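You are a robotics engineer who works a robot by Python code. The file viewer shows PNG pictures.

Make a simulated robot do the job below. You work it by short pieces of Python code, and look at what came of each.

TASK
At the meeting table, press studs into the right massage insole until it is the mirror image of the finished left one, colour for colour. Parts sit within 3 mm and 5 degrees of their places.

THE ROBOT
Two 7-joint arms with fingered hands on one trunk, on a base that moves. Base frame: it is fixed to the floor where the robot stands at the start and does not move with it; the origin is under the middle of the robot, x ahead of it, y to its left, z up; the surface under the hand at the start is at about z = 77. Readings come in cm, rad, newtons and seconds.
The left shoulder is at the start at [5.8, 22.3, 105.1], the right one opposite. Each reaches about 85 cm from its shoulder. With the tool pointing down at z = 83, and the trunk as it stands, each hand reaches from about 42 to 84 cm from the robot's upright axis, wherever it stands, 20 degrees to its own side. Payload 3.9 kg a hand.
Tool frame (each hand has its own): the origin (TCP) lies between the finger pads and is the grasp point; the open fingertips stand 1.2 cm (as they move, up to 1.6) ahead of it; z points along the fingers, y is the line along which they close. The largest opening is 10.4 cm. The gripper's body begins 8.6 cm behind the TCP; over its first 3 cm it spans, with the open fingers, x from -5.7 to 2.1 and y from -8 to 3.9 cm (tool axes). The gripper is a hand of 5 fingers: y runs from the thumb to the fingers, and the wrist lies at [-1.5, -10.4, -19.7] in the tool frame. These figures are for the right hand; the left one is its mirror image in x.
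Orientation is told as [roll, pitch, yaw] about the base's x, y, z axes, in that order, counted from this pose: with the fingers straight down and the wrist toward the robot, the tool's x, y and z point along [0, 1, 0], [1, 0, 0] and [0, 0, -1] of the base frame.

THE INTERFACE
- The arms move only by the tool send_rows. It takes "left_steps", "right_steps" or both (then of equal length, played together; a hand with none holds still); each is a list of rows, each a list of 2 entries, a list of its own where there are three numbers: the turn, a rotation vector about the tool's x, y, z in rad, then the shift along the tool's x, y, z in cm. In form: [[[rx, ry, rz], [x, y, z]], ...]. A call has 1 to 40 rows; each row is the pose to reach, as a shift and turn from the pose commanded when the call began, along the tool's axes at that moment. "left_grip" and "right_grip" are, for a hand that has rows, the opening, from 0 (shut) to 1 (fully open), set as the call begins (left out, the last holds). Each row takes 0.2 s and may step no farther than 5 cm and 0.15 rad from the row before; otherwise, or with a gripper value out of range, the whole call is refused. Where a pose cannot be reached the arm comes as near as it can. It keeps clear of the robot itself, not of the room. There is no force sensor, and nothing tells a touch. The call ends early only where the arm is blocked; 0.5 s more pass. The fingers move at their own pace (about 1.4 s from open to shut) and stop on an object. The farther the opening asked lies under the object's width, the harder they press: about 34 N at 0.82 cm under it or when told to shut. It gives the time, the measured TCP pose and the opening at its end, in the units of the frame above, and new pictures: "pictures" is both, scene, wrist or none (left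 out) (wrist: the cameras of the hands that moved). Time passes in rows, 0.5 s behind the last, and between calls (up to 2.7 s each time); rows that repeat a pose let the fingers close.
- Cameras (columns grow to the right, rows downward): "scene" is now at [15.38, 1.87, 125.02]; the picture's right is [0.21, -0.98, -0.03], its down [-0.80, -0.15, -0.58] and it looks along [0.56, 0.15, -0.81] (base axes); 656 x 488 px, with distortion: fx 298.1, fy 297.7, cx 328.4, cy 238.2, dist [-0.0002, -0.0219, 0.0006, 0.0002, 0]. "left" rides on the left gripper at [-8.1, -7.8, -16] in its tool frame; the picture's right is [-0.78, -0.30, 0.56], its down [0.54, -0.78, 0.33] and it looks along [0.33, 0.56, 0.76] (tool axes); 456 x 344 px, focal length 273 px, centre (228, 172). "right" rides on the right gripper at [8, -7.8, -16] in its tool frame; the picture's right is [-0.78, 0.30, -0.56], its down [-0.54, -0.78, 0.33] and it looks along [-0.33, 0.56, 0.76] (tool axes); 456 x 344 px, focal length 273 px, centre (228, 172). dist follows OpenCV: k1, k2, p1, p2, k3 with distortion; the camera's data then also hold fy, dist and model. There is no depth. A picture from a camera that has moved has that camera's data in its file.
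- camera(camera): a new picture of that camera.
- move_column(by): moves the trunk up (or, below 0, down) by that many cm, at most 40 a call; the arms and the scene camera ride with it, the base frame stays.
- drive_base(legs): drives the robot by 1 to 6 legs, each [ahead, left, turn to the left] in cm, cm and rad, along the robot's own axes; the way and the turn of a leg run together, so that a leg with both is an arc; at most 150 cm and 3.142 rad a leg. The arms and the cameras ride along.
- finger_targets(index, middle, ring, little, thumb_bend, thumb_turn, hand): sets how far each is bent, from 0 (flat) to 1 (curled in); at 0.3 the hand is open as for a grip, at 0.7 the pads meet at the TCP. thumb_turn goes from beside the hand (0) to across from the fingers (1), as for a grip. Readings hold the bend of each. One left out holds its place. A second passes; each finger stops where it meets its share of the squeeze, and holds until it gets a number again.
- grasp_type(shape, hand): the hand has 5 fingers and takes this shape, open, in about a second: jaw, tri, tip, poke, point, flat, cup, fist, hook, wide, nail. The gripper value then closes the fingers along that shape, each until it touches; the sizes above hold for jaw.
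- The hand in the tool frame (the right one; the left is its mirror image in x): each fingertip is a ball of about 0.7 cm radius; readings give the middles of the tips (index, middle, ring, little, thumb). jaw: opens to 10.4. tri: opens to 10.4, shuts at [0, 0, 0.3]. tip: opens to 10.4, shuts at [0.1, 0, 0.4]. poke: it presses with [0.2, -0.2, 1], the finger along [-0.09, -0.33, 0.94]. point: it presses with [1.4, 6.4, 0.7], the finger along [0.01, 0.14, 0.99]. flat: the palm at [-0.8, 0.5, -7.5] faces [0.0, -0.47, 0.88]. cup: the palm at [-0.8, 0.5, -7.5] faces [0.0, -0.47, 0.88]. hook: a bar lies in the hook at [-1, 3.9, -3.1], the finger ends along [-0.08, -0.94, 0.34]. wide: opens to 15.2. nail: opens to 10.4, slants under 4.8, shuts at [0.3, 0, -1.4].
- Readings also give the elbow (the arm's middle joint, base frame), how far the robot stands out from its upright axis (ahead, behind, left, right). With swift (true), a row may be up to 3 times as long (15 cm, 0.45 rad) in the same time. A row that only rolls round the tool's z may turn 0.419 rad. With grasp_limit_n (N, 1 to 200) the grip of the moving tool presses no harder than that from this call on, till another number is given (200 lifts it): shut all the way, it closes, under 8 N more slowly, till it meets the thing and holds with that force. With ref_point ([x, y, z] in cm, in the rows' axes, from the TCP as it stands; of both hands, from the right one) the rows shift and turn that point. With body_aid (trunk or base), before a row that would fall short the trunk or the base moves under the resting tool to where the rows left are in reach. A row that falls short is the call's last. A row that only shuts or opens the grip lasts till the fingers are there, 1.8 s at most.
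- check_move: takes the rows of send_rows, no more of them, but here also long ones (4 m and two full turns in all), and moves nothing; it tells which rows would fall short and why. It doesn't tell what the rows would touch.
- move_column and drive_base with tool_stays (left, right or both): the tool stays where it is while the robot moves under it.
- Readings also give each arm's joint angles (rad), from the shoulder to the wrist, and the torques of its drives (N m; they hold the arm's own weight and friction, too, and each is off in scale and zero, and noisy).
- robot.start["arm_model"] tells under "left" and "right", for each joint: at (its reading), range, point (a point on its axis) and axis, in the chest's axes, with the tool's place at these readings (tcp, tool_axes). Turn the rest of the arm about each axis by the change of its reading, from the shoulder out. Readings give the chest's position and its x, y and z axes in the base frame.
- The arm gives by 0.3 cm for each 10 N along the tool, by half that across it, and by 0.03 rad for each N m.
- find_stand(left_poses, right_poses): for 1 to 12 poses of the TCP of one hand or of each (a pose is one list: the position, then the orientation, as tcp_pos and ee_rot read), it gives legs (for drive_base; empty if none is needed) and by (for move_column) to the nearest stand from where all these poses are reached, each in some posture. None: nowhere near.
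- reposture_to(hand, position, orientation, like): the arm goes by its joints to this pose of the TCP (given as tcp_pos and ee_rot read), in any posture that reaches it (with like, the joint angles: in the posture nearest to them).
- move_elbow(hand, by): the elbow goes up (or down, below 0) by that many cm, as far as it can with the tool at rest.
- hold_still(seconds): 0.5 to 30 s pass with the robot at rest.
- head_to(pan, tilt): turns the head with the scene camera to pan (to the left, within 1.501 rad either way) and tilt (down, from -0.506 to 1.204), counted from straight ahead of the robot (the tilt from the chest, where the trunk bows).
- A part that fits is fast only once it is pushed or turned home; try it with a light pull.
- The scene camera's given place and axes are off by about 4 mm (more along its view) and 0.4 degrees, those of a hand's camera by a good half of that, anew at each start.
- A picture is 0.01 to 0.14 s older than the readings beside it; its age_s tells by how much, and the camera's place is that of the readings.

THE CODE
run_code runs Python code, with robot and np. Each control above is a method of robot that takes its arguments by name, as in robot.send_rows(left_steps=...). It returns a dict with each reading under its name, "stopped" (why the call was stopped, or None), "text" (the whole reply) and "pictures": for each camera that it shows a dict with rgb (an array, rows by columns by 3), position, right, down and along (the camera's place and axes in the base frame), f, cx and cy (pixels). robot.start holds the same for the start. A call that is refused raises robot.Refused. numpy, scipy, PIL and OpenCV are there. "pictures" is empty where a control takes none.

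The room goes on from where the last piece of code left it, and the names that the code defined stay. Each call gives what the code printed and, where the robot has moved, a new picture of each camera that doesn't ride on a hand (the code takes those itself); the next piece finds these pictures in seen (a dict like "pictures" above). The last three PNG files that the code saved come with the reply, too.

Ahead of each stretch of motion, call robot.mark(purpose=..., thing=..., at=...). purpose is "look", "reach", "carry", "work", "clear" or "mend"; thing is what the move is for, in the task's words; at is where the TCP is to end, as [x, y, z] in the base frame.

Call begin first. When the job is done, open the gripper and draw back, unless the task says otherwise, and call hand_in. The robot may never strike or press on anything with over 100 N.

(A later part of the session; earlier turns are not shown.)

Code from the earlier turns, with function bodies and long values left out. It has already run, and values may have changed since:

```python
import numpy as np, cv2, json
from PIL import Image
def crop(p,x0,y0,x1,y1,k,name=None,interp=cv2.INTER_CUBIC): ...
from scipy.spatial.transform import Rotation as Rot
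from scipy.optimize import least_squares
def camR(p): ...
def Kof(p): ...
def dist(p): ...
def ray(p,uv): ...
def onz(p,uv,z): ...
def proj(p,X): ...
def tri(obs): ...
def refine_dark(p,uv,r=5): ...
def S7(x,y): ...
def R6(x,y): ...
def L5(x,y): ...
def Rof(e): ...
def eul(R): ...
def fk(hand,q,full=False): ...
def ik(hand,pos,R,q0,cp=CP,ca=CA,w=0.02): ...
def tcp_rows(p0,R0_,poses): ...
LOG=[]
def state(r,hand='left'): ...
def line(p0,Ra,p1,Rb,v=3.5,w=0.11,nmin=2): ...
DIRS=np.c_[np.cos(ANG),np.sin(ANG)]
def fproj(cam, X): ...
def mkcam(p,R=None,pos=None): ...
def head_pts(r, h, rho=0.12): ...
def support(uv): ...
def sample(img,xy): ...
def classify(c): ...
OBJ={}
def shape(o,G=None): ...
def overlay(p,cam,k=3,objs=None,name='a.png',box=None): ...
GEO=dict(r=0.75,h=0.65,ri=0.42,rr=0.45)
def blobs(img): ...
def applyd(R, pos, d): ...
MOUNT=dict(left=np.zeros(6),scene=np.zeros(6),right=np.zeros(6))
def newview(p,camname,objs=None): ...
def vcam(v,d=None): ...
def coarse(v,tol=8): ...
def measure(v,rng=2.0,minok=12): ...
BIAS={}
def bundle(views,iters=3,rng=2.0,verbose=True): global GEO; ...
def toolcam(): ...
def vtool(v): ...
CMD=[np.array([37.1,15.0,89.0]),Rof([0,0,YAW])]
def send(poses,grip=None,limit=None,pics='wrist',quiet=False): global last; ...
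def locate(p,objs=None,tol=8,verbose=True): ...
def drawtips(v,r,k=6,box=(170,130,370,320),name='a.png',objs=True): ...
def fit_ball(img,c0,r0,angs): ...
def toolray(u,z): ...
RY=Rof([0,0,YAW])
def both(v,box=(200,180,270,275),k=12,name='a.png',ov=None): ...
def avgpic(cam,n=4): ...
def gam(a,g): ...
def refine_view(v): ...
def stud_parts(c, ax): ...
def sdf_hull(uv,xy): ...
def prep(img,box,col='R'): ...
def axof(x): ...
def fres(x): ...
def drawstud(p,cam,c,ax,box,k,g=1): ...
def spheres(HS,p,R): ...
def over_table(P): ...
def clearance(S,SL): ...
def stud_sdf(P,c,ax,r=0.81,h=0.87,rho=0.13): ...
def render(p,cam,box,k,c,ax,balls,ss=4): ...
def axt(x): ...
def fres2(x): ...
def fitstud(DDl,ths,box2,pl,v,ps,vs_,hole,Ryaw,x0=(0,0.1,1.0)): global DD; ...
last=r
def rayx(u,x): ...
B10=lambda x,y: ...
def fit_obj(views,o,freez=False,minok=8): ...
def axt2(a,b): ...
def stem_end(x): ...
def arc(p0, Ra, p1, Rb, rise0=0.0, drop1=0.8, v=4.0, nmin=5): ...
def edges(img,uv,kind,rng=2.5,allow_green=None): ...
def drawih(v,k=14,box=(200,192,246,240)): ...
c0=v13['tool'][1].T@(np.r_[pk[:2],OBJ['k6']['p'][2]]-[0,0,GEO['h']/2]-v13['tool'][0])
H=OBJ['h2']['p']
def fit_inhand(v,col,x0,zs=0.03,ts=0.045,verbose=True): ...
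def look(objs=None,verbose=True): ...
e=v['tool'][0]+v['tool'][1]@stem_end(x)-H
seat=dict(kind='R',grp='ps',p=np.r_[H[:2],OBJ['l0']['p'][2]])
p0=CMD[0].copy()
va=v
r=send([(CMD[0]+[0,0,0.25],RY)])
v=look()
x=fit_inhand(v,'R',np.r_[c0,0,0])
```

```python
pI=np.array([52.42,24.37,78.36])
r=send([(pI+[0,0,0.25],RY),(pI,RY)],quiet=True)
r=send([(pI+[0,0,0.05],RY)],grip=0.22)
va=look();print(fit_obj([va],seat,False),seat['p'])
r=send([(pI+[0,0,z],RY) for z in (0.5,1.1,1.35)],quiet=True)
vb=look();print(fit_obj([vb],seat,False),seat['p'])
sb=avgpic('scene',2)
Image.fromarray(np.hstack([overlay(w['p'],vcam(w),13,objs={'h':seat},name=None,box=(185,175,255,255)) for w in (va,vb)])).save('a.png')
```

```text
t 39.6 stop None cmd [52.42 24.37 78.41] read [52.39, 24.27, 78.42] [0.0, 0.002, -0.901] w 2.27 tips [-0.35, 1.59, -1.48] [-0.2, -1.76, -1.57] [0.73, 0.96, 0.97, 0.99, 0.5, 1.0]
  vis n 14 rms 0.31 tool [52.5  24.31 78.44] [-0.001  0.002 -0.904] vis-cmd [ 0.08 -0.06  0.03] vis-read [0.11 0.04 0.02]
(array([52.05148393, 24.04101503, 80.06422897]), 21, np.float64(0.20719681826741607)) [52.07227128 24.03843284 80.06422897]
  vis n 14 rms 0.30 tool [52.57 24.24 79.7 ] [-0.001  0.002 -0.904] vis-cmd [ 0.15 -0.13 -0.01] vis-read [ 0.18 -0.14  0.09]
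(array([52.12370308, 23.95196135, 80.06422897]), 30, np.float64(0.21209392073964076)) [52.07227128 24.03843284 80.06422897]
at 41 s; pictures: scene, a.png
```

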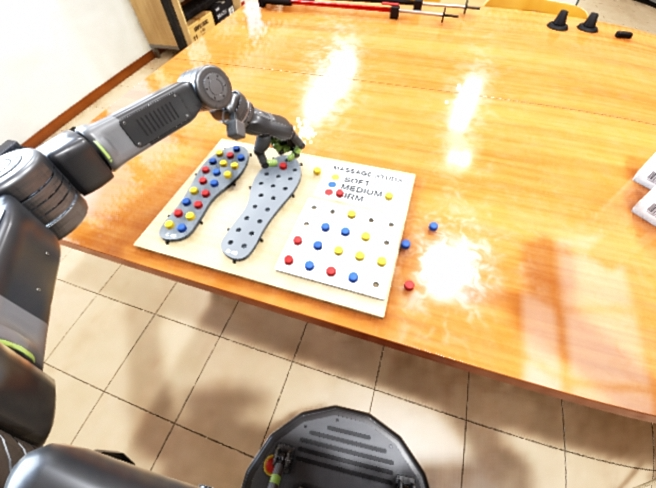

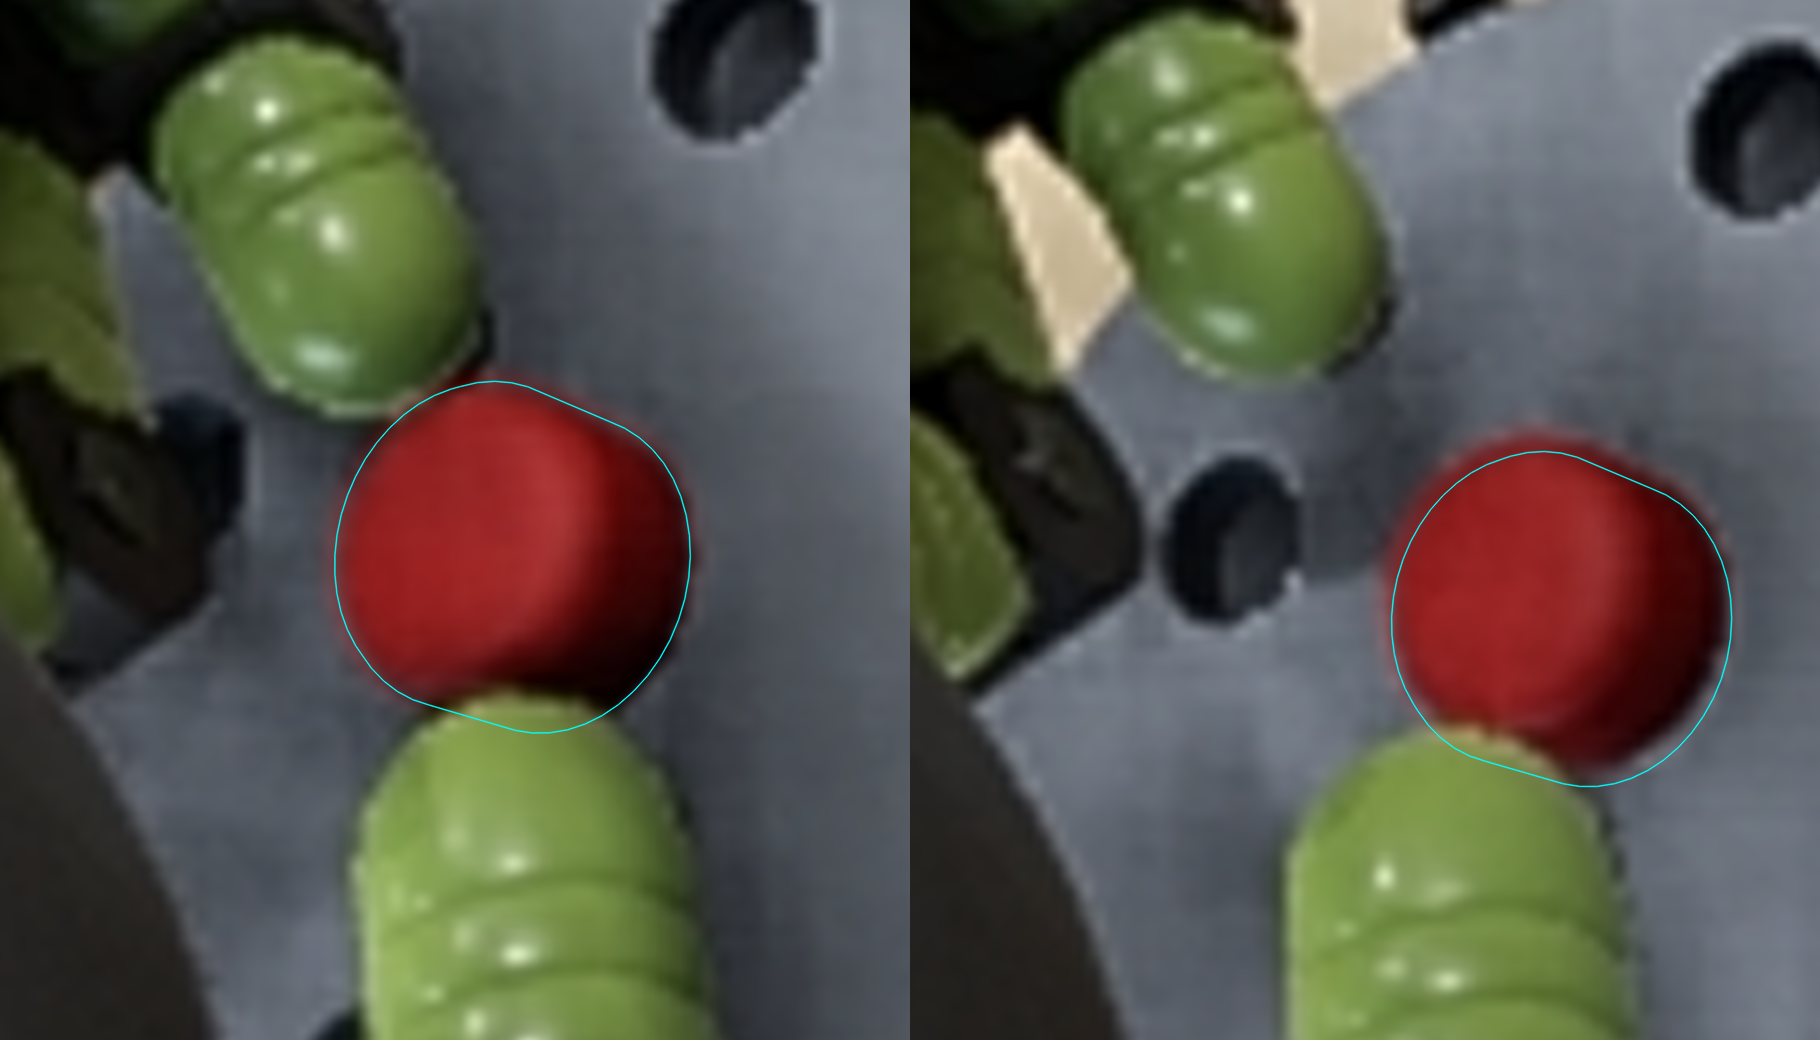

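```python
r=send([(CMD[0]+RY@[-0.15,0,0],RY)],grip=0.0)
vc=look();print(r['left_joint torques'])
p0=CMD[0].copy()
r=send([(np.r_[p0[:2],z],RY) for z in (79.3,78.9,78.55)])
vd=look();print(r['left_joint torques'])
r=send([(np.r_[p0[:2],z],RY) for z in (79.2,79.8)],grip=0.26)
ve=look();print(fit_obj([ve],seat,False),seat['p'])
Image.fromarray(np.hstack([overlay(w['p'],vcam(w),9,objs={'h':seat},name=None,box=(185,175,255,255)) for w in (vc,vd,ve)])).save('a.png')
```

```text
t 41.4 stop None cmd [52.3  24.28 79.71] read [52.32, 24.26, 79.65] [-0.001, 0.002, -0.899] w 1.14 tips [-0.4, 1.13, -1.34] [-0.15, -1.36, -1.45] [0.74, 0.93, 0.95, 0.96, 0.5, 1.0]
  vis n 14 rms 0.29 tool [52.46 24.19 79.79] [-0.001  0.002 -0.903] vis-cmd [ 0.16 -0.09  0.08] vis-read [ 0.14 -0.07  0.14]
[16.72, 1.46, 7.09, 0.81, 0.47, 0.61, -0.11]
t 42.9 stop None cmd [52.3  24.28 78.55] read [52.44, 24.28, 79.23] [0.001, -0.007, -0.896] w 0.02 tips [-0.48, 0.29, -1.54] [-0.29, -0.84, -1.64] [0.77, 0.96, 0.98, 0.99, 0.5, 1.0]
  vis n 14 rms 0.28 tool [52.53 24.2  79.43] [ 0.002 -0.007 -0.901] vis-cmd [ 0.22 -0.08  0.88] vis-read [ 0.09 -0.08  0.2 ]
[9.67, -0.38, 2.34, 0.84, -0.02, -0.62, -0.15]
t 43.8 stop None cmd [52.3  24.28 79.8 ] read [52.34, 24.36, 79.82] [0.0, 0.001, -0.9] w 2.84 tips [-0.09, 2.04, -1.4] [-0.22, -2.23, -1.55] [0.71, 0.93, 0.95, 0.97, 0.5, 1.0]
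  vis n 14 rms 0.28 tool [52.39 24.23 79.9 ] [-0.001  0.001 -0.903] vis-cmd [ 0.09 -0.05  0.1 ] vis-read [ 0.05 -0.13  0.08]
(array([52.09459035, 24.00647032, 80.06422897]), 32, np.float64(0.1360500643532036)) [52.07227128 24.03843284 80.06422897]
at 44 s; pictures: scene, a.png
```

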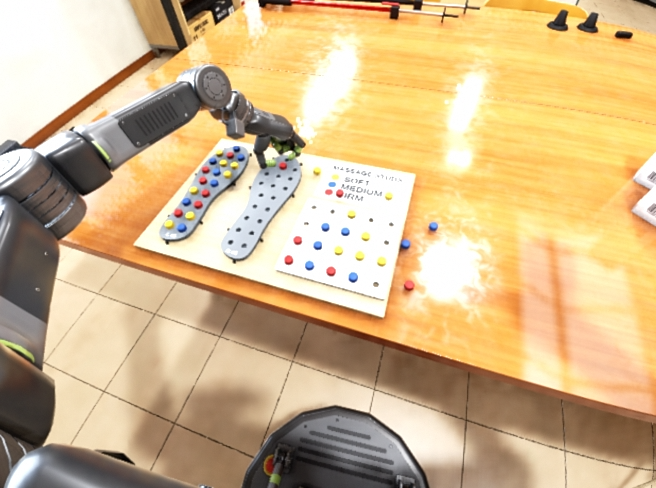

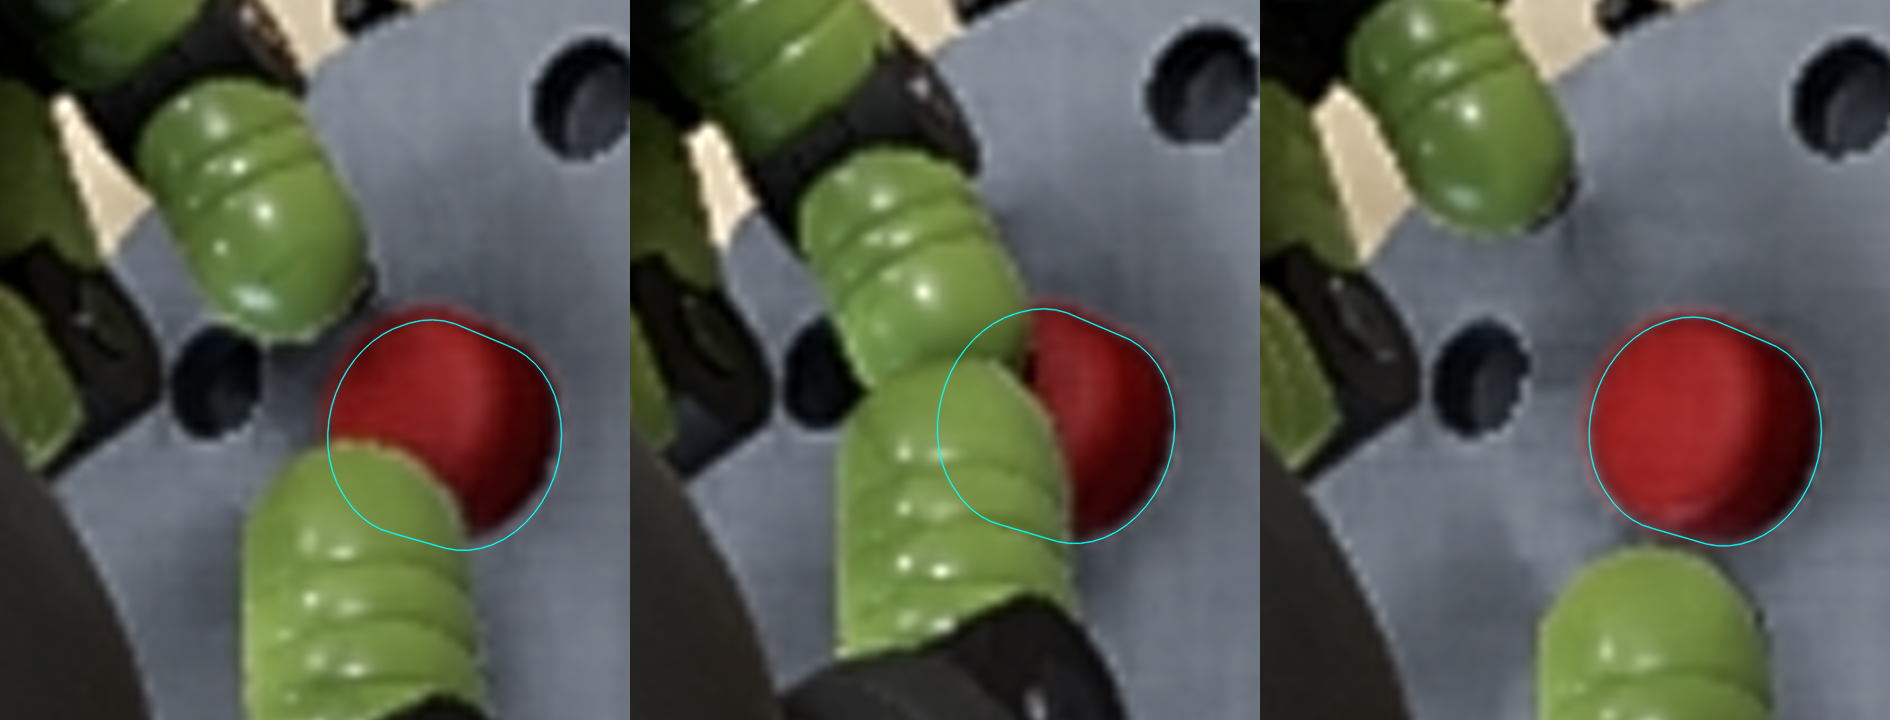

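```python
off=ve['tool'][0]-CMD[0]
tg=np.r_[52.09,24.01,78.52]-RY@[-0.3,-0.08,0]-off*[1,1,0]-[0,0,0.1]
r=send(line(CMD[0],CMD[1],tg,RY,nmin=3),quiet=True)
r=send([(CMD[0].copy(),RY)],grip=0.0,limit=5)
va=look();x=fit_inhand(va,'R',np.r_[c0,0,0]);print(r['left_joint torques'],fit_obj([va],seat,False))
r=send([(CMD[0]+[0,0,z],RY) for z in (0.2,0.42)])
vb=look();x=fit_inhand(vb,'R',np.r_[c0,0,0]);print(r['left_joint torques'],fit_obj([vb],seat,False))
Image.fromarray(np.hstack([overlay(w['p'],vcam(w),13,objs={'h':seat},name=None,box=(185,175,255,255)) for w in (va,vb)])).save('a.png')
```

```text
t 46.3 stop None cmd [52.29 24.18 78.42] read [52.3, 24.28, 78.45] [0.0, -0.001, -0.9] w 1.18 tips [-0.28, 1.21, -1.36] [-0.35, -1.43, -1.52] [0.74, 0.97, 0.99, 1.0, 0.5, 1.0]
  vis n 14 rms 0.43 tool [52.41 24.19 78.59] [-0.001  0.002 -0.906] vis-cmd [0.12 0.01 0.17] vis-read [ 0.11 -0.09  0.14]
  in hand [-0.41 -0.08 -1.1 ] tilt [-2.4  0.5] stem end [-0.41 -0.04 -0.15] n 23 rms 0.24 b 0.04
[16.22, 1.43, 7.11, 0.84, 0.42, 0.6, -0.08] (array([52.09289267, 23.99088879, 80.06422897]), 19, np.float64(0.22636583047685008))
t 47.2 stop None cmd [52.29 24.18 78.84] read [52.36, 24.28, 78.69] [0.0, 0.001, -0.9] w 1.21 tips [-0.28, 1.21, -1.36] [-0.27, -1.63, -1.49] [0.74, 0.97, 0.99, 1.0, 0.5, 1.0]
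  vis n 14 rms 0.36 tool [52.4  24.19 78.68] [-0.011 -0.003 -0.905] vis-cmd [ 0.11  0.01 -0.16] vis-read [ 0.04 -0.09 -0.01]
  in hand [-0.42 -0.11 -1.1 ] tilt [-2.9  1. ] stem end [-0.41 -0.06 -0.15] n 20 rms 0.21 b 0.05
[17.28, 0.85, 7.48, 0.63, 0.53, 0.52, -0.11] (array([52.13594817, 24.00905908, 80.06422897]), 18, np.float64(0.2738969994251561))
at 47 s; pictures: scene, a.png
```

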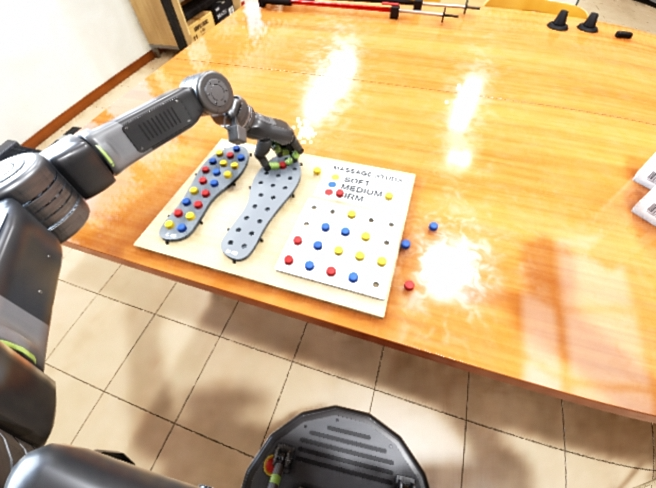

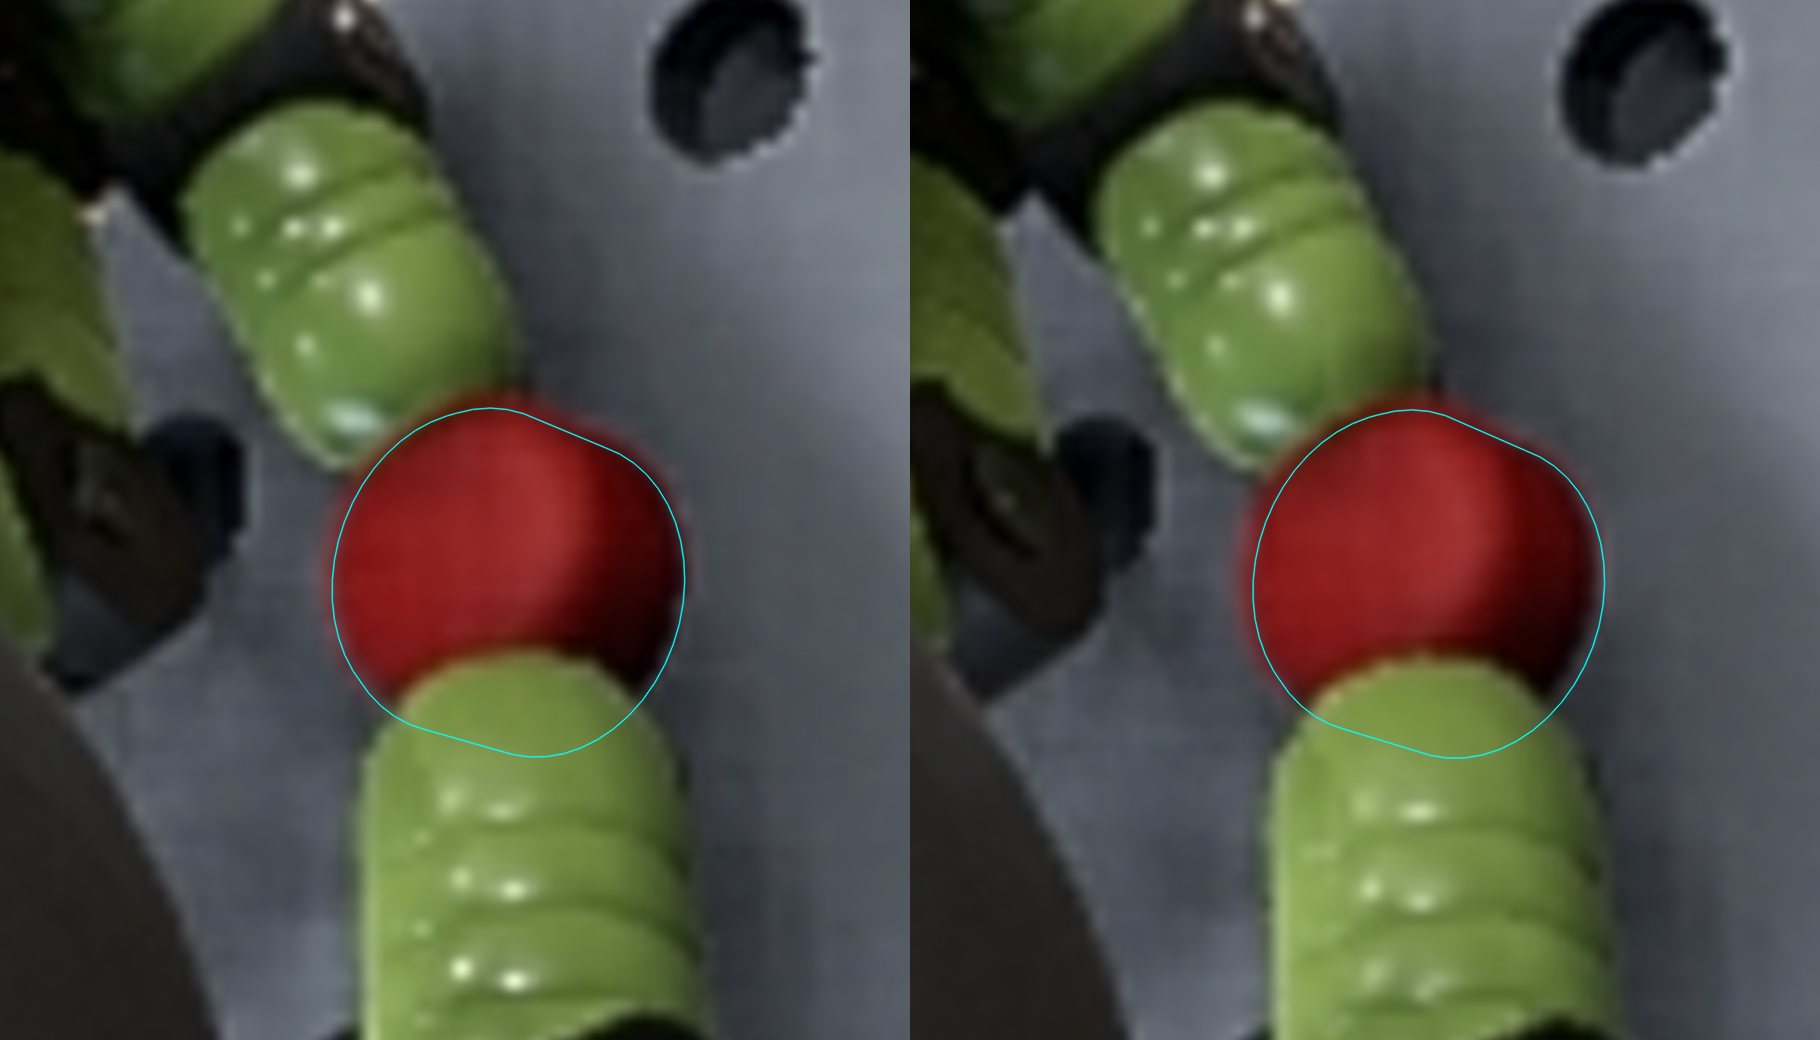

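```python
INS0={n:OBJ[n]['p'].copy() for n in OBJ if n[0]=='h'}
INSC=np.mean(list(INS0.values()),0);INS=np.zeros(3)
ZSEAT=OBJ['l0']['p'][2];ZI=OBJ['h0']['p'][2];ZR=OBJ['k0']['p'][2]
WANT=dict(h0='B',h1='B',h2='R',h3='Y',h4='Y',h5='Y',h6='B',h7='Y',h8='B',h9='R',h10='B',h11='R',h12='R',h13='Y',h14='R',h15='B',h16='Y',h17='R',h18='B',h19='Y')
def inspos(P,s):
    c,s_=np.cos(s[2]),np.sin(s[2]);d=P-INSC
    return np.stack([INSC[0]+c*d[...,0]-s_*d[...,1]+s[0],INSC[1]+s_*d[...,0]+c*d[...,1]+s[1],P[...,2]],-1)
def set_ins(s):
    global INS
    INS=np.array(s)
    for n in INS0:
        o=OBJ[n];OBJ[n]=dict(o,p=np.r_[inspos(INS0[n],INS)[:2],o['p'][2]])
def placed(n): OBJ[n]=dict(kind=WANT[n],grp='ps',p=np.r_[OBJ[n]['p'][:2],ZSEAT])
def locate(p,objs=None,tol=8,verbose=True,skip=(),update=True):
    objs={n:o for n,o in (objs or OBJ).items() if n not in skip}
    v=newview(p,'left',objs);coarse(v,tol);ds=np.zeros(3)
    for it in range(3):
        v['objs']={n:(dict(o,p=inspos(o['p'],ds)) if n[0]=='h' else o) for n,o in objs.items()}
        obs=measure(v,2.0)
        if len(obs)<2: break
        X=np.vstack([objs[n]['p']+shape(objs[n])[i] for n,a,i,m in obs]);A=np.concatenate([o[1] for o in obs])
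        isin=np.concatenate([[o[0][0]=='h']*len(o[1]) for o in obs]).astype(bool)
        M=np.concatenate([o[3]-BIAS[('left',objs[o[0]]['kind'])] for o in obs])
        ty=np.concatenate([[(objs[o[0]]['kind']=='K')+2*(o[0][0]=='h')]*len(o[1]) for o in obs]).astype(int)
        def f(y):
            Xw=np.where(isin[:,None],inspos(X,y[6:9]),X)
            e=(fproj(vcam(v,y[:6]),Xw)*DIRS[A]).sum(1)-M+y[9:][ty]
            e=np.sign(e)*np.sqrt(2*0.3**2*(np.sqrt(1+(e/0.3)**2)-1))
            return np.r_[e/0.6,(y[:6]-MOUNT['left'])/np.array([.002]*3+[.1]*3),y[6:9]/[.05,.05,.003],y[9:]/0.2]
        s=least_squares(f,np.r_[v['d'],ds,0,0,0,0]);v['d']=s.x[:6];ds=s.x[6:9];v['rms']=np.sqrt((s.fun[:-13]**2).mean())*0.6
    nin=sum(o[0][0]=='h' for o in v['obs'])
    if update and nin>=3: set_ins(INS+ds)
    v['tool']=vtool(v);v['cmd']=(CMD[0].copy(),CMD[1].copy());v['read']=state(last);v['off']=v['tool'][0]-CMD[0]
    if verbose: print('  vis n %d/%d'%(len(v['obs']),nin),'rms %.2f'%v.get('rms',9),'tool',v['tool'][0].round(2),'off',v['off'].round(2),'vis-read',(v['tool'][0]-v['read'][0]).round(2),'ins',INS.round(3))
    return v
def look(skip=(),verbose=True,update=True):
    return locate(robot.camera(camera='left')['pictures']['left'],skip=skip,verbose=verbose,update=update)
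def fz(r1,r0):
    q=np.array(r1['left_joint angles']);ca=np.array(r1['chest axes']).T;p0=fk('left',q)[0]
    J=np.array([(ca@(fk('left',q+np.eye(7)[i]*1e-4)[0]-p0))[2]/1e-4/100 for i in range(7)])
    dt=np.array(r1['left_joint torques'])-r0['left_joint torques']
    return -(J@dt)/(J@J)
Rc,tc=toolcam();img=va['img']
ci,_=fit_ball(img,(214.3,201),9.4,np.r_[np.arange(-30,10,6),np.arange(110,170,6)]);ct,_=fit_ball(img,(225,236),12,np.r_[np.arange(-190,-130,6),np.arange(-50,-5,6)])
print('balls',toolray(ci,-1.38).round(2),toolray(ct,-1.5).round(2),'press force',fz(LOG[-5][2],LOG[-6][2]))
placed('h2')
robot.mark(purpose='clear',thing='red stud',at=[52.3,24.2,80.5])
r=send([(CMD[0]-[0,0,0.25],RY),(CMD[0]-[0,0,0.4],RY)],quiet=True)
GOPEN=0.25
def rise_arc(p1,Rb,up,drop1=1.2,hold=0,slow=2):
    # straight up by 'up', then over to p1, coming down on it slowly
    p0=CMD[0].copy();Ra=CMD[1];p1=np.array(p1,float)
    pre=[(p0,Ra)]*hold+[(p0+[0,0,up*0.35],Ra),(p0+[0,0,up],Ra)]
    pe=p1+[0,0,drop1]
    P=[pre[-1][0],None,None,pe];top=max(P[0][2],pe[2])+1.0
    P[1]=np.r_[P[0][:2]+(pe[:2]-P[0][:2])*0.1,top];P[2]=np.r_[pe[:2],top]
    t=np.linspace(0,1,200)[:,None];B=(1-t)**3*P[0]+3*(1-t)**2*t*P[1]+3*(1-t)*t**2*P[2]+t**3*P[3]
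    s=np.r_[0,np.cumsum(np.linalg.norm(np.diff(B,axis=0),axis=1))];rv=Rot.from_matrix(Ra.T@Rb).as_rotvec()
    n=max(4,int(np.ceil(1.4*max(s[-1]/4.3,np.linalg.norm(rv)/0.13))));mid=[]
    for i in range(1,n+1):
        q=i/n;q=0.2*q+0.8*q*q*(3-2*q)
        mid.append((np.array([np.interp(q*s[-1],s,B[:,k]) for k in range(3)]),Ra@Rot.from_rotvec(rv*q).as_matrix()))
    post=[(p1+[0,0,drop1*f_],Rb) for f_ in {2:(0.35,0),3:(0.5,0.15,0)}[slow]]
    return pre+mid+post
GP=np.array([-0.36,-0.08,0]);OFF=np.array([0.05,-0.04,0.15])
src='k6';S=OBJ[src]['p']
tg=np.r_[S[:2],S[2]-1.56+0.35]-RY@GP
robot.mark(purpose='reach',thing='blue stud in the rack',at=(tg-[0,0,.35]).round(1).tolist())
r=send(rise_arc(tg-OFF,RY,1.6,drop1=1.6,hold=2,slow=3),grip=GOPEN)
v=look();pk,n_,e_=fit_obj([v],OBJ[src]);print(pk-S,n_,'stud in tool',(v['tool'][1].T@(pk-v['tool'][0])).round(2))
both(v,box=(185,175,255,255),k=13,ov={'h':OBJ[src]})
```

```text
balls [-0.28  1.44 -1.38] [-0.28 -1.42 -1.5 ] press force 11.95288638640325
t 51.9 stop None cmd [36.88 10.89 78.63] read [36.74, 11.01, 78.57] [0.0, 0.001, -0.9] w 2.68 tips [-0.25, 2.14, -1.4] [-0.19, -2.16, -1.54] [0.71, 0.93, 0.95, 0.96, 0.5, 1.0]
  vis n 20/1 rms 0.17 tool [36.85 11.   78.77] off [-0.03  0.1   0.14] vis-read [ 0.11 -0.01  0.2 ] ins [0. 0. 0.]
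[ 0.01130523 -0.00255753  0.        ] 32 stud in tool [-0.38  0.09 -1.22]
at 52 s; pictures: scene, a.png
```

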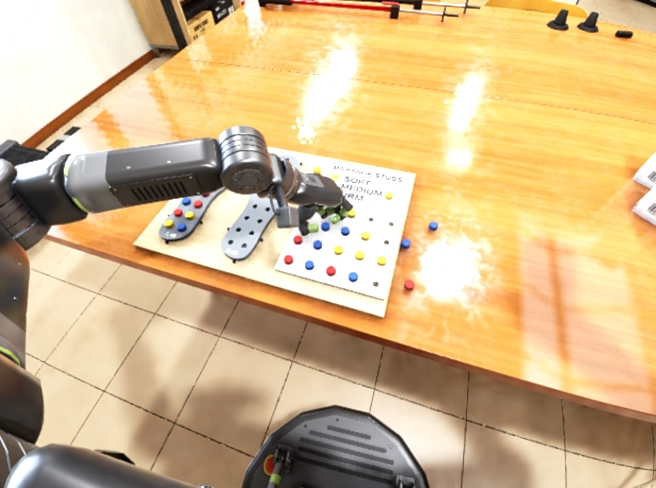

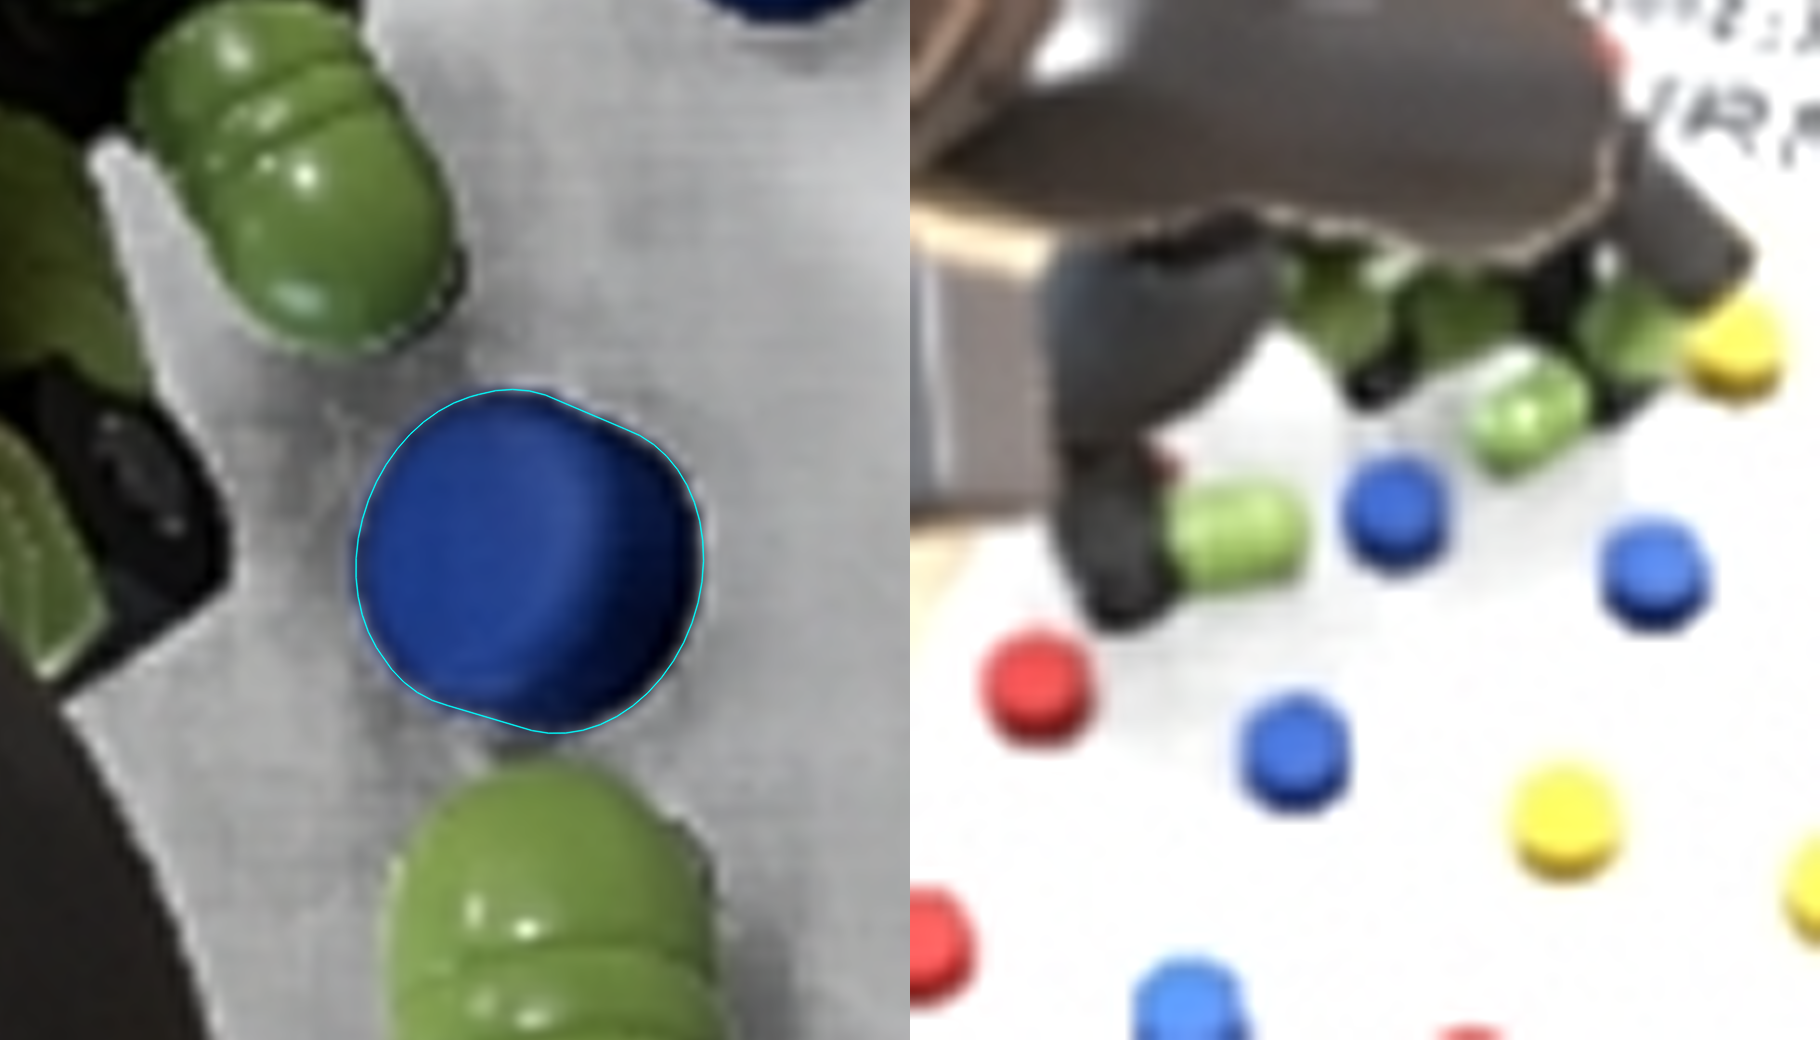

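```python
GP=np.array([-0.40,-0.08,0]);BASE=np.array([0.05,-0.04,0.14])
DATA=[]
def grasp(src,v,Rg,loose=False,dz=0.0):
    o=OBJ[src];pk,n_,e_=fit_obj([v],o)
    assert pk is not None and n_>=10 and np.linalg.norm(pk-o['p'])<0.5,(pk,n_)
    oe=BASE+0.4*(v['off']-BASE)
    tg=np.r_[pk[:2],pk[2]-1.56+dz]-Rg@GP-oe-[0,0,0 if loose else 0.1]
    p0=CMD[0].copy();n=2 if p0[2]-tg[2]<0.7 else 3
    fr={2:((0.85,0.5),(1,1)),3:((0.8,0.25),(1,0.7),(1,1))}[n]
    r=send([(np.r_[p0[:2]+(tg-p0)[:2]*a,p0[2]+(tg-p0)[2]*b],Rg) for a,b in fr],quiet=True,pics=None)
    v1=look(verbose=False);st_=v1['tool'][1].T@(pk-v1['tool'][0]);print('  down: off',v['off'].round(2),'->',v1['off'].round(2),'stud in tool',st_.round(2))
    er=(st_-GP)[:2]
    if abs(er[0])>0.13 or abs(er[1])>(0.12 if loose else 0.22):
        r=send([(CMD[0]+Rg@np.r_[er,0],Rg)],quiet=True,pics=None)
        v1=look(verbose=False);st_=v1['tool'][1].T@(pk-v1['tool'][0]);print('  recentred',st_.round(2))
    r=send([(CMD[0].copy(),Rg)],grip=0.0,limit=5,quiet=True,pics=None)
    col=o['kind']
    if src[0]=='k': OBJ[src]=dict(kind='K',grp='rh',p=np.r_[o['p'][:2],ZR])
    else: OBJ.pop(src)
    v2=look(skip=(src,),verbose=False)
    c=v2['tool'][1].T@(pk-[0,0,GEO['h']/2]-v2['tool'][0])
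    print('  shut: w',r['left_gripper_width'],'off',v2['off'].round(2),'centre by map',c.round(2))
    x=fit_inhand(v2,col,np.r_[c,0,0])
    return col,np.r_[x[:2],c[2]+(0 if loose else 0.03),0,0],v2,r['left_gripper_width']
def carry(dst,col,x0,up=1.9):
    H=OBJ[dst]['p'];tg=H+[0,0,0.25]-RY@stem_end(x0)
    robot.mark(purpose='carry',thing=NAME[col]+' stud',at=(tg-[0,0,0.75]).round(1).tolist())
    r=send(rise_arc(tg-BASE,RY,up,drop1=1.3,slow=3),quiet=True,pics=None)
    v=look(skip=(dst,));x=fit_inhand(dict(v,objs=OBJ),col,x0)
    if x is None: return v,None,None
    v['ih']=x
    e=v['tool'][0]+v['tool'][1]@stem_end(x)-OBJ[dst]['p'];print('  hover: w',r['left_gripper_width'],'stem end - hole',e.round(3))
    return v,x,e
NAME=dict(R='red',B='blue',Y='yellow')
col,x0,v2,w=grasp('k6',v,RY)
v,x,e=carry('h0',col,x0)
Image.fromarray(np.hstack([drawih(v2,19),drawih(v,19)])).save('a.png')
```

```text
down: off [-0.03  0.1   0.14] -> [0.03 0.06 0.23] stud in tool [-0.43 -0.05 -1.57]
  shut: w 1.72 off [ 0.05 -0.02  0.22] centre by map [-0.41 -0.13 -1.12]
  in hand [-0.4   0.01 -1.12] tilt [ 1.4 -0. ] stem end [-0.4  -0.02 -0.17] n 24 rms 0.15 b 0.11
  vis n 12/10 rms 0.21 tool [55.02 24.26 79.24] off [-0.01 -0.03  0.05] vis-read [ 0.1  -0.04  0.16] ins [-0.116 -0.084 -0.002]
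  in hand [-0.44 -0.02 -1.09] tilt [4.1 1.8] stem end [-0.41 -0.09 -0.14] n 19 rms 0.16 b 0.14
  hover: w 1.18 stem end - hole [-0.014  0.186  0.164]
at 56 s; pictures: scene, a.png
```

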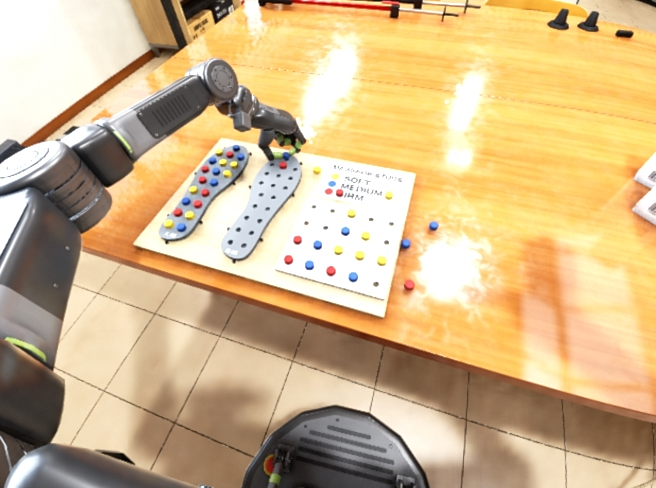

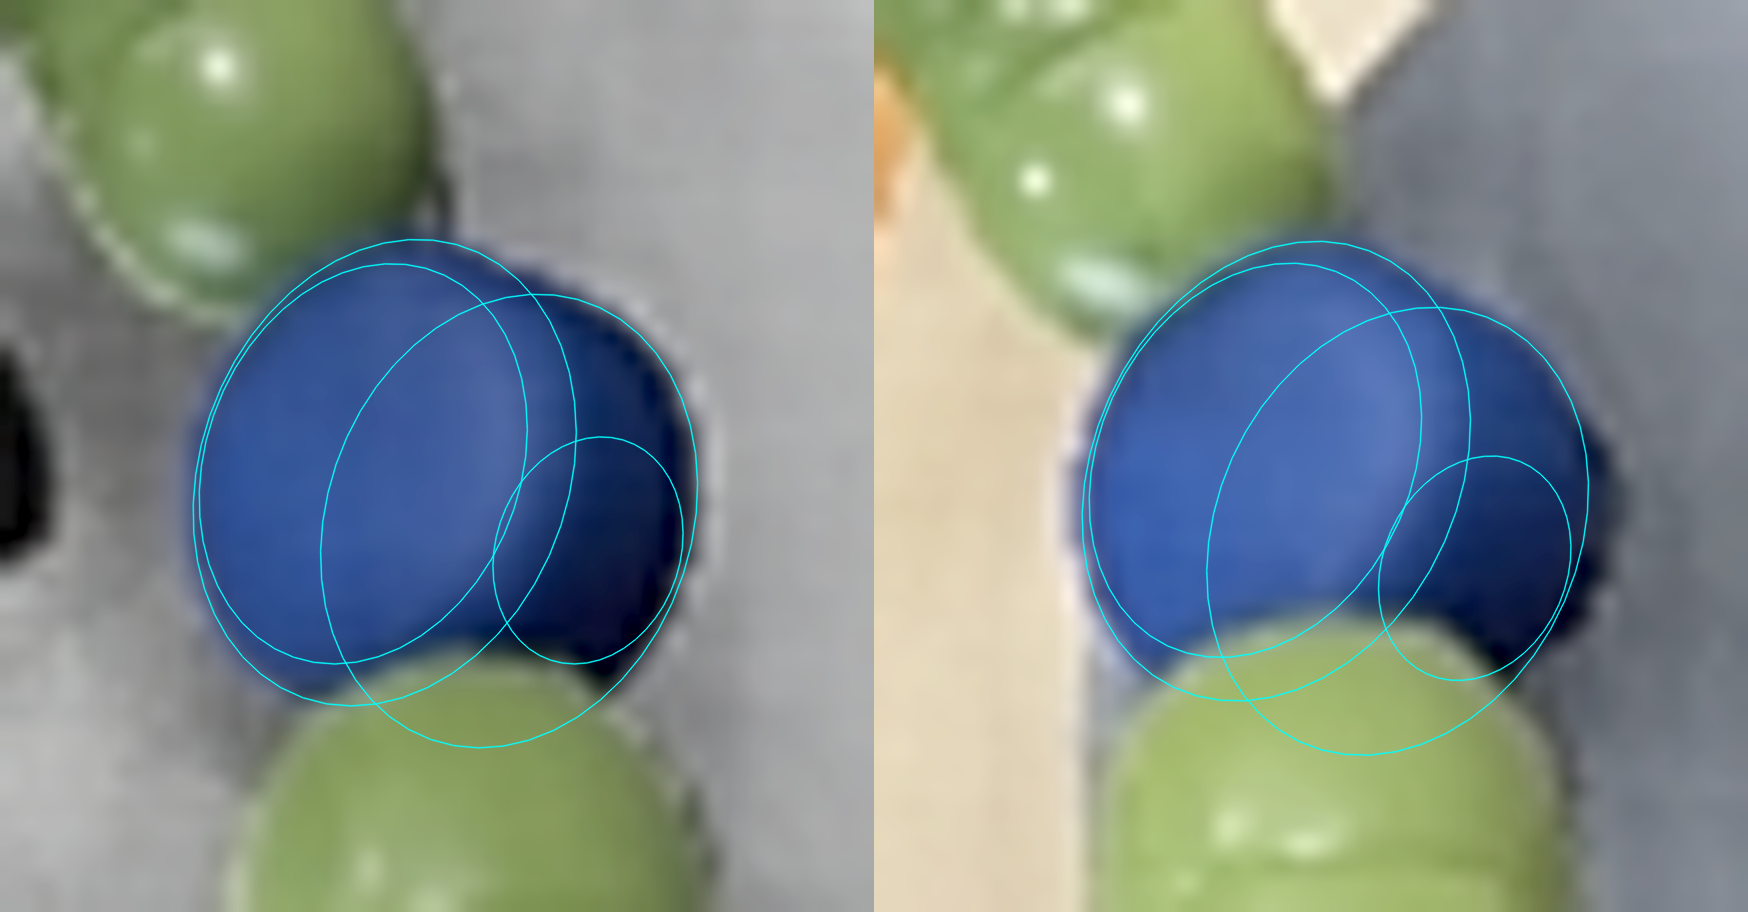

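```python
GP=np.array([-0.40,-0.02,0])
def err(v,dst,col,x0,verbose=True):
    x=fit_inhand(dict(v,objs=OBJ),col,x0,verbose=verbose)
    if x is None: return None,None
    v['ih']=x
    return x,v['tool'][0]+v['tool'][1]@stem_end(x)-OBJ[dst]['p']
def insert(dst,col,x0,v,x,e):
    Rg=CMD[1]
    for k in range(3):
        if np.hypot(*e[:2])<=(0.09 if k==0 else 0.07): break
        r=send([(CMD[0]+np.r_[-e[:2],min(0,0.12-e[2])],Rg)],quiet=True,pics=None)
        v=look(skip=(dst,),verbose=False);x,e=err(v,dst,col,x0,False)
        print('  aligned: off',v['off'].round(2),'tilt',np.degrees(x[3:]).round(1),'err',e.round(3))
    robot.mark(purpose='work',thing=NAME[col]+' stud, pressed into the right insole',at=(CMD[0]-[0,0,e[2]+0.5]).round(1).tolist())
    p0=CMD[0].copy();d=np.r_[-e[:2],0];r0=last
    r=send([(p0+d+[0,0,-e[2]+z],Rg) for z in (0.03,-0.25,-0.56)],quiet=True,pics=None)
    v=look(skip=(dst,),verbose=False);x,e=err(v,dst,col,x0,False)
    print('  inserted: off',v['off'].round(2),'tilt',np.degrees(x[3:]).round(1),'err',e.round(3),'F %.1f'%fz(r,r0),'w',r['left_gripper_width'])
    return v,x,e
v,x,e=insert('h0',col,x0,v,x,e)
seat=dict(kind=col,grp='ps',p=np.r_[OBJ['h0']['p'][:2],ZSEAT])
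both(v,box=(185,175,255,255),k=13,ov={'h':seat})
```

```text
aligned: off [-0.02 -0.02  0.05] tilt [4.  0.4] err [-0.022  0.009  0.122]
  inserted: off [ 0.02 -0.    0.07] tilt [0.9 0.1] err [ 0.065 -0.002 -0.54 ] F 0.3 w 1.18
at 58 s; pictures: scene, a.png
```

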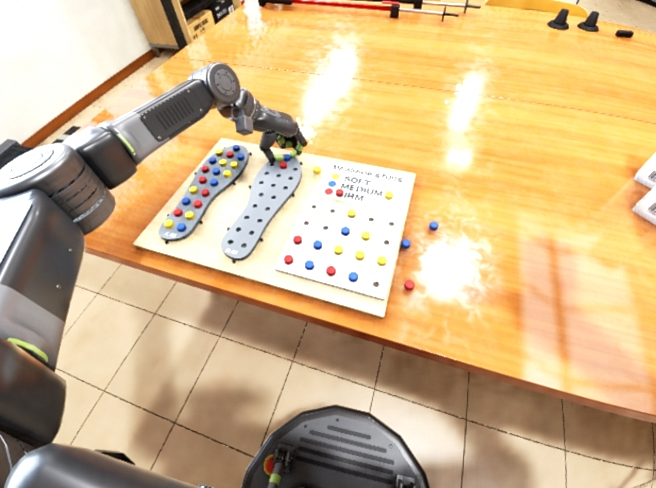

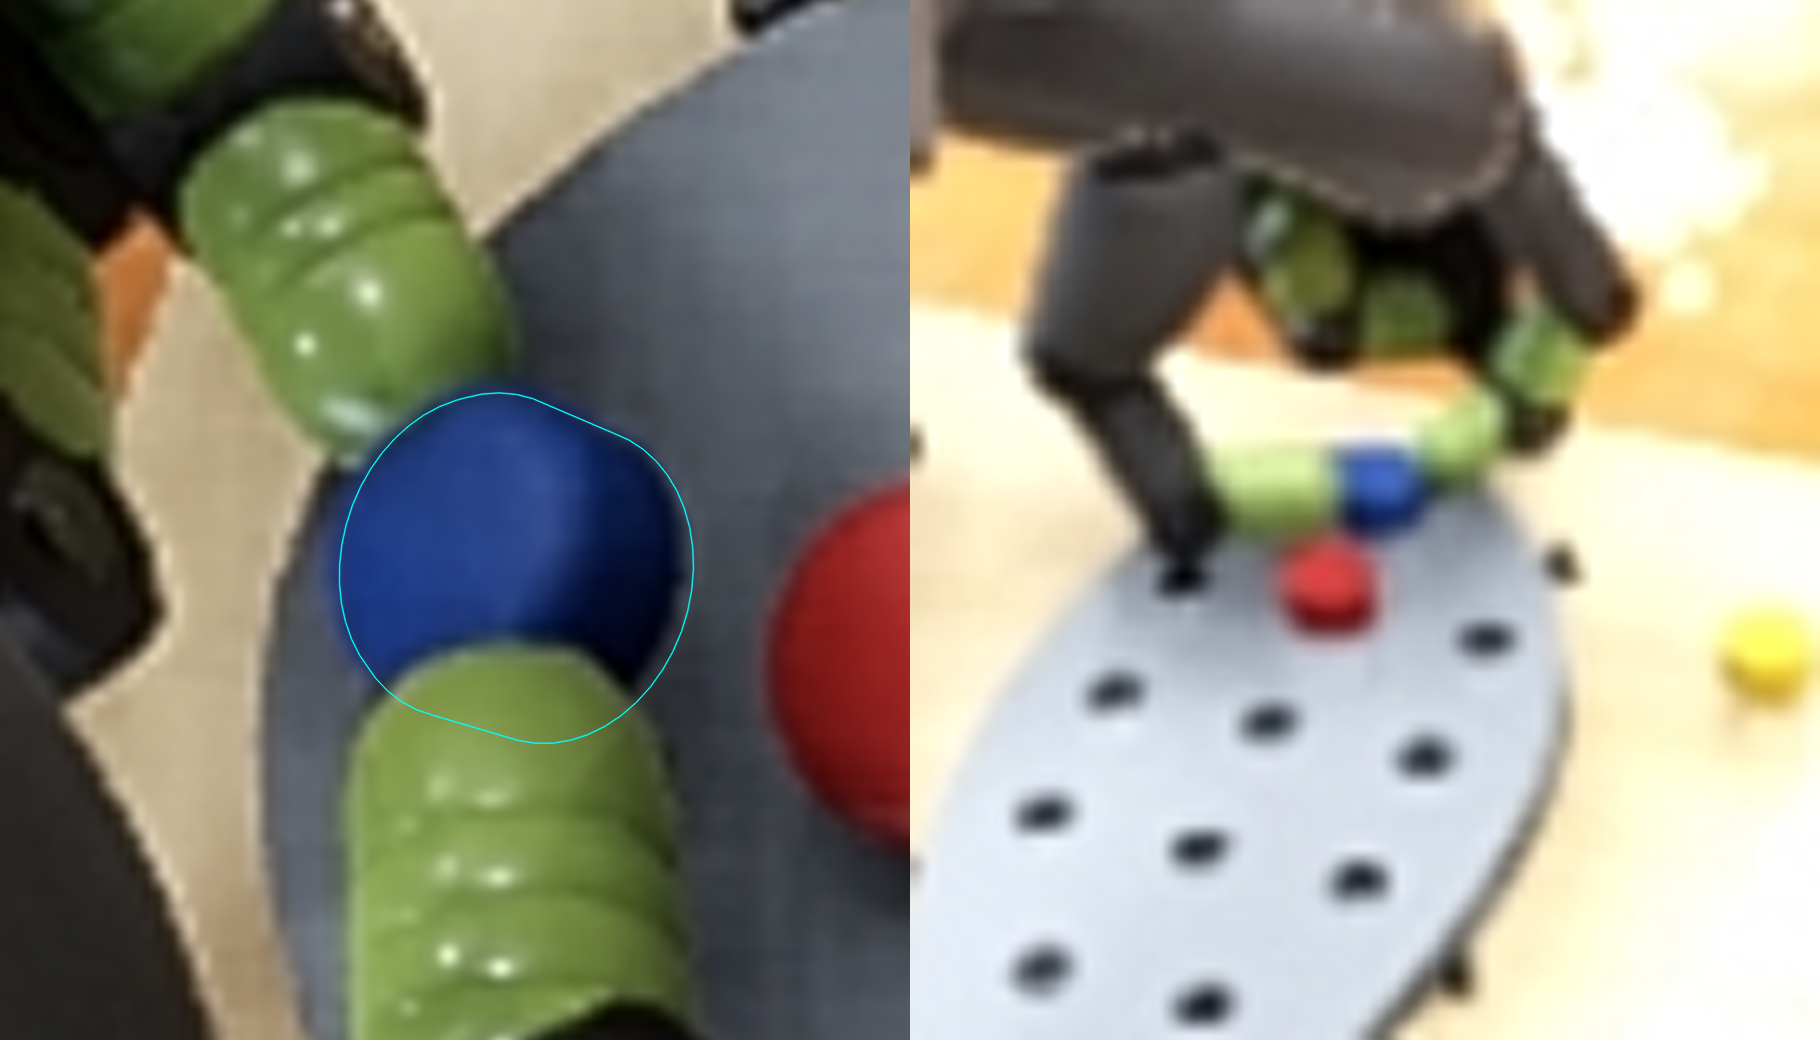

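```python
def press(dst,v,depth=1.0):
    Rg=CMD[1];p0=CMD[0].copy();r0=last
    H=OBJ[dst]['p'];placed(dst)
    pc=np.r_[H[:2],ZSEAT-0.65]-Rg@[-0.37,1.8,0]-v['off']*[1,1,0]-[0,0,0.1]   # contact pose
    d=np.r_[(pc-p0)[:2],0];up=pc[2]-p0[2]+0.38
    rows=[p0,p0+[0,0,0.1],p0+[0,0,up*0.55],p0+d*0.12+[0,0,up],p0+d*0.75+[0,0,up+0.05],pc+[0,0,0.15],pc-[0,0,depth*0.5],pc-[0,0,depth]]
    r=send([(p,Rg) for p in rows],grip=GOPEN,quiet=True,pics=None)
    F=fz(r,r0);v=look(skip=(dst,),verbose=False)
    print('  press: F %.1f'%F,'off',v['off'].round(2),'tool z %.2f'%v['tool'][0][2],'stud in tool',(v['tool'][1].T@(OBJ[dst]['p']-v['tool'][0])).round(2),'index',r['left_fingertips'][0],'ins',INS.round(3))
    return v,F
v,F=press('h0',v)
both(v,box=(170,165,255,255),k=11,ov={'h':OBJ['h0']})
```

```text
press: F 13.9 off [ 0.29 -0.18  0.96] tool z 79.28 stud in tool [-0.51  1.48 -0.77] index [-0.28, 1.87, -1.62] ins [-0.13  -0.088 -0.003]
at 61 s; pictures: scene, a.png
```

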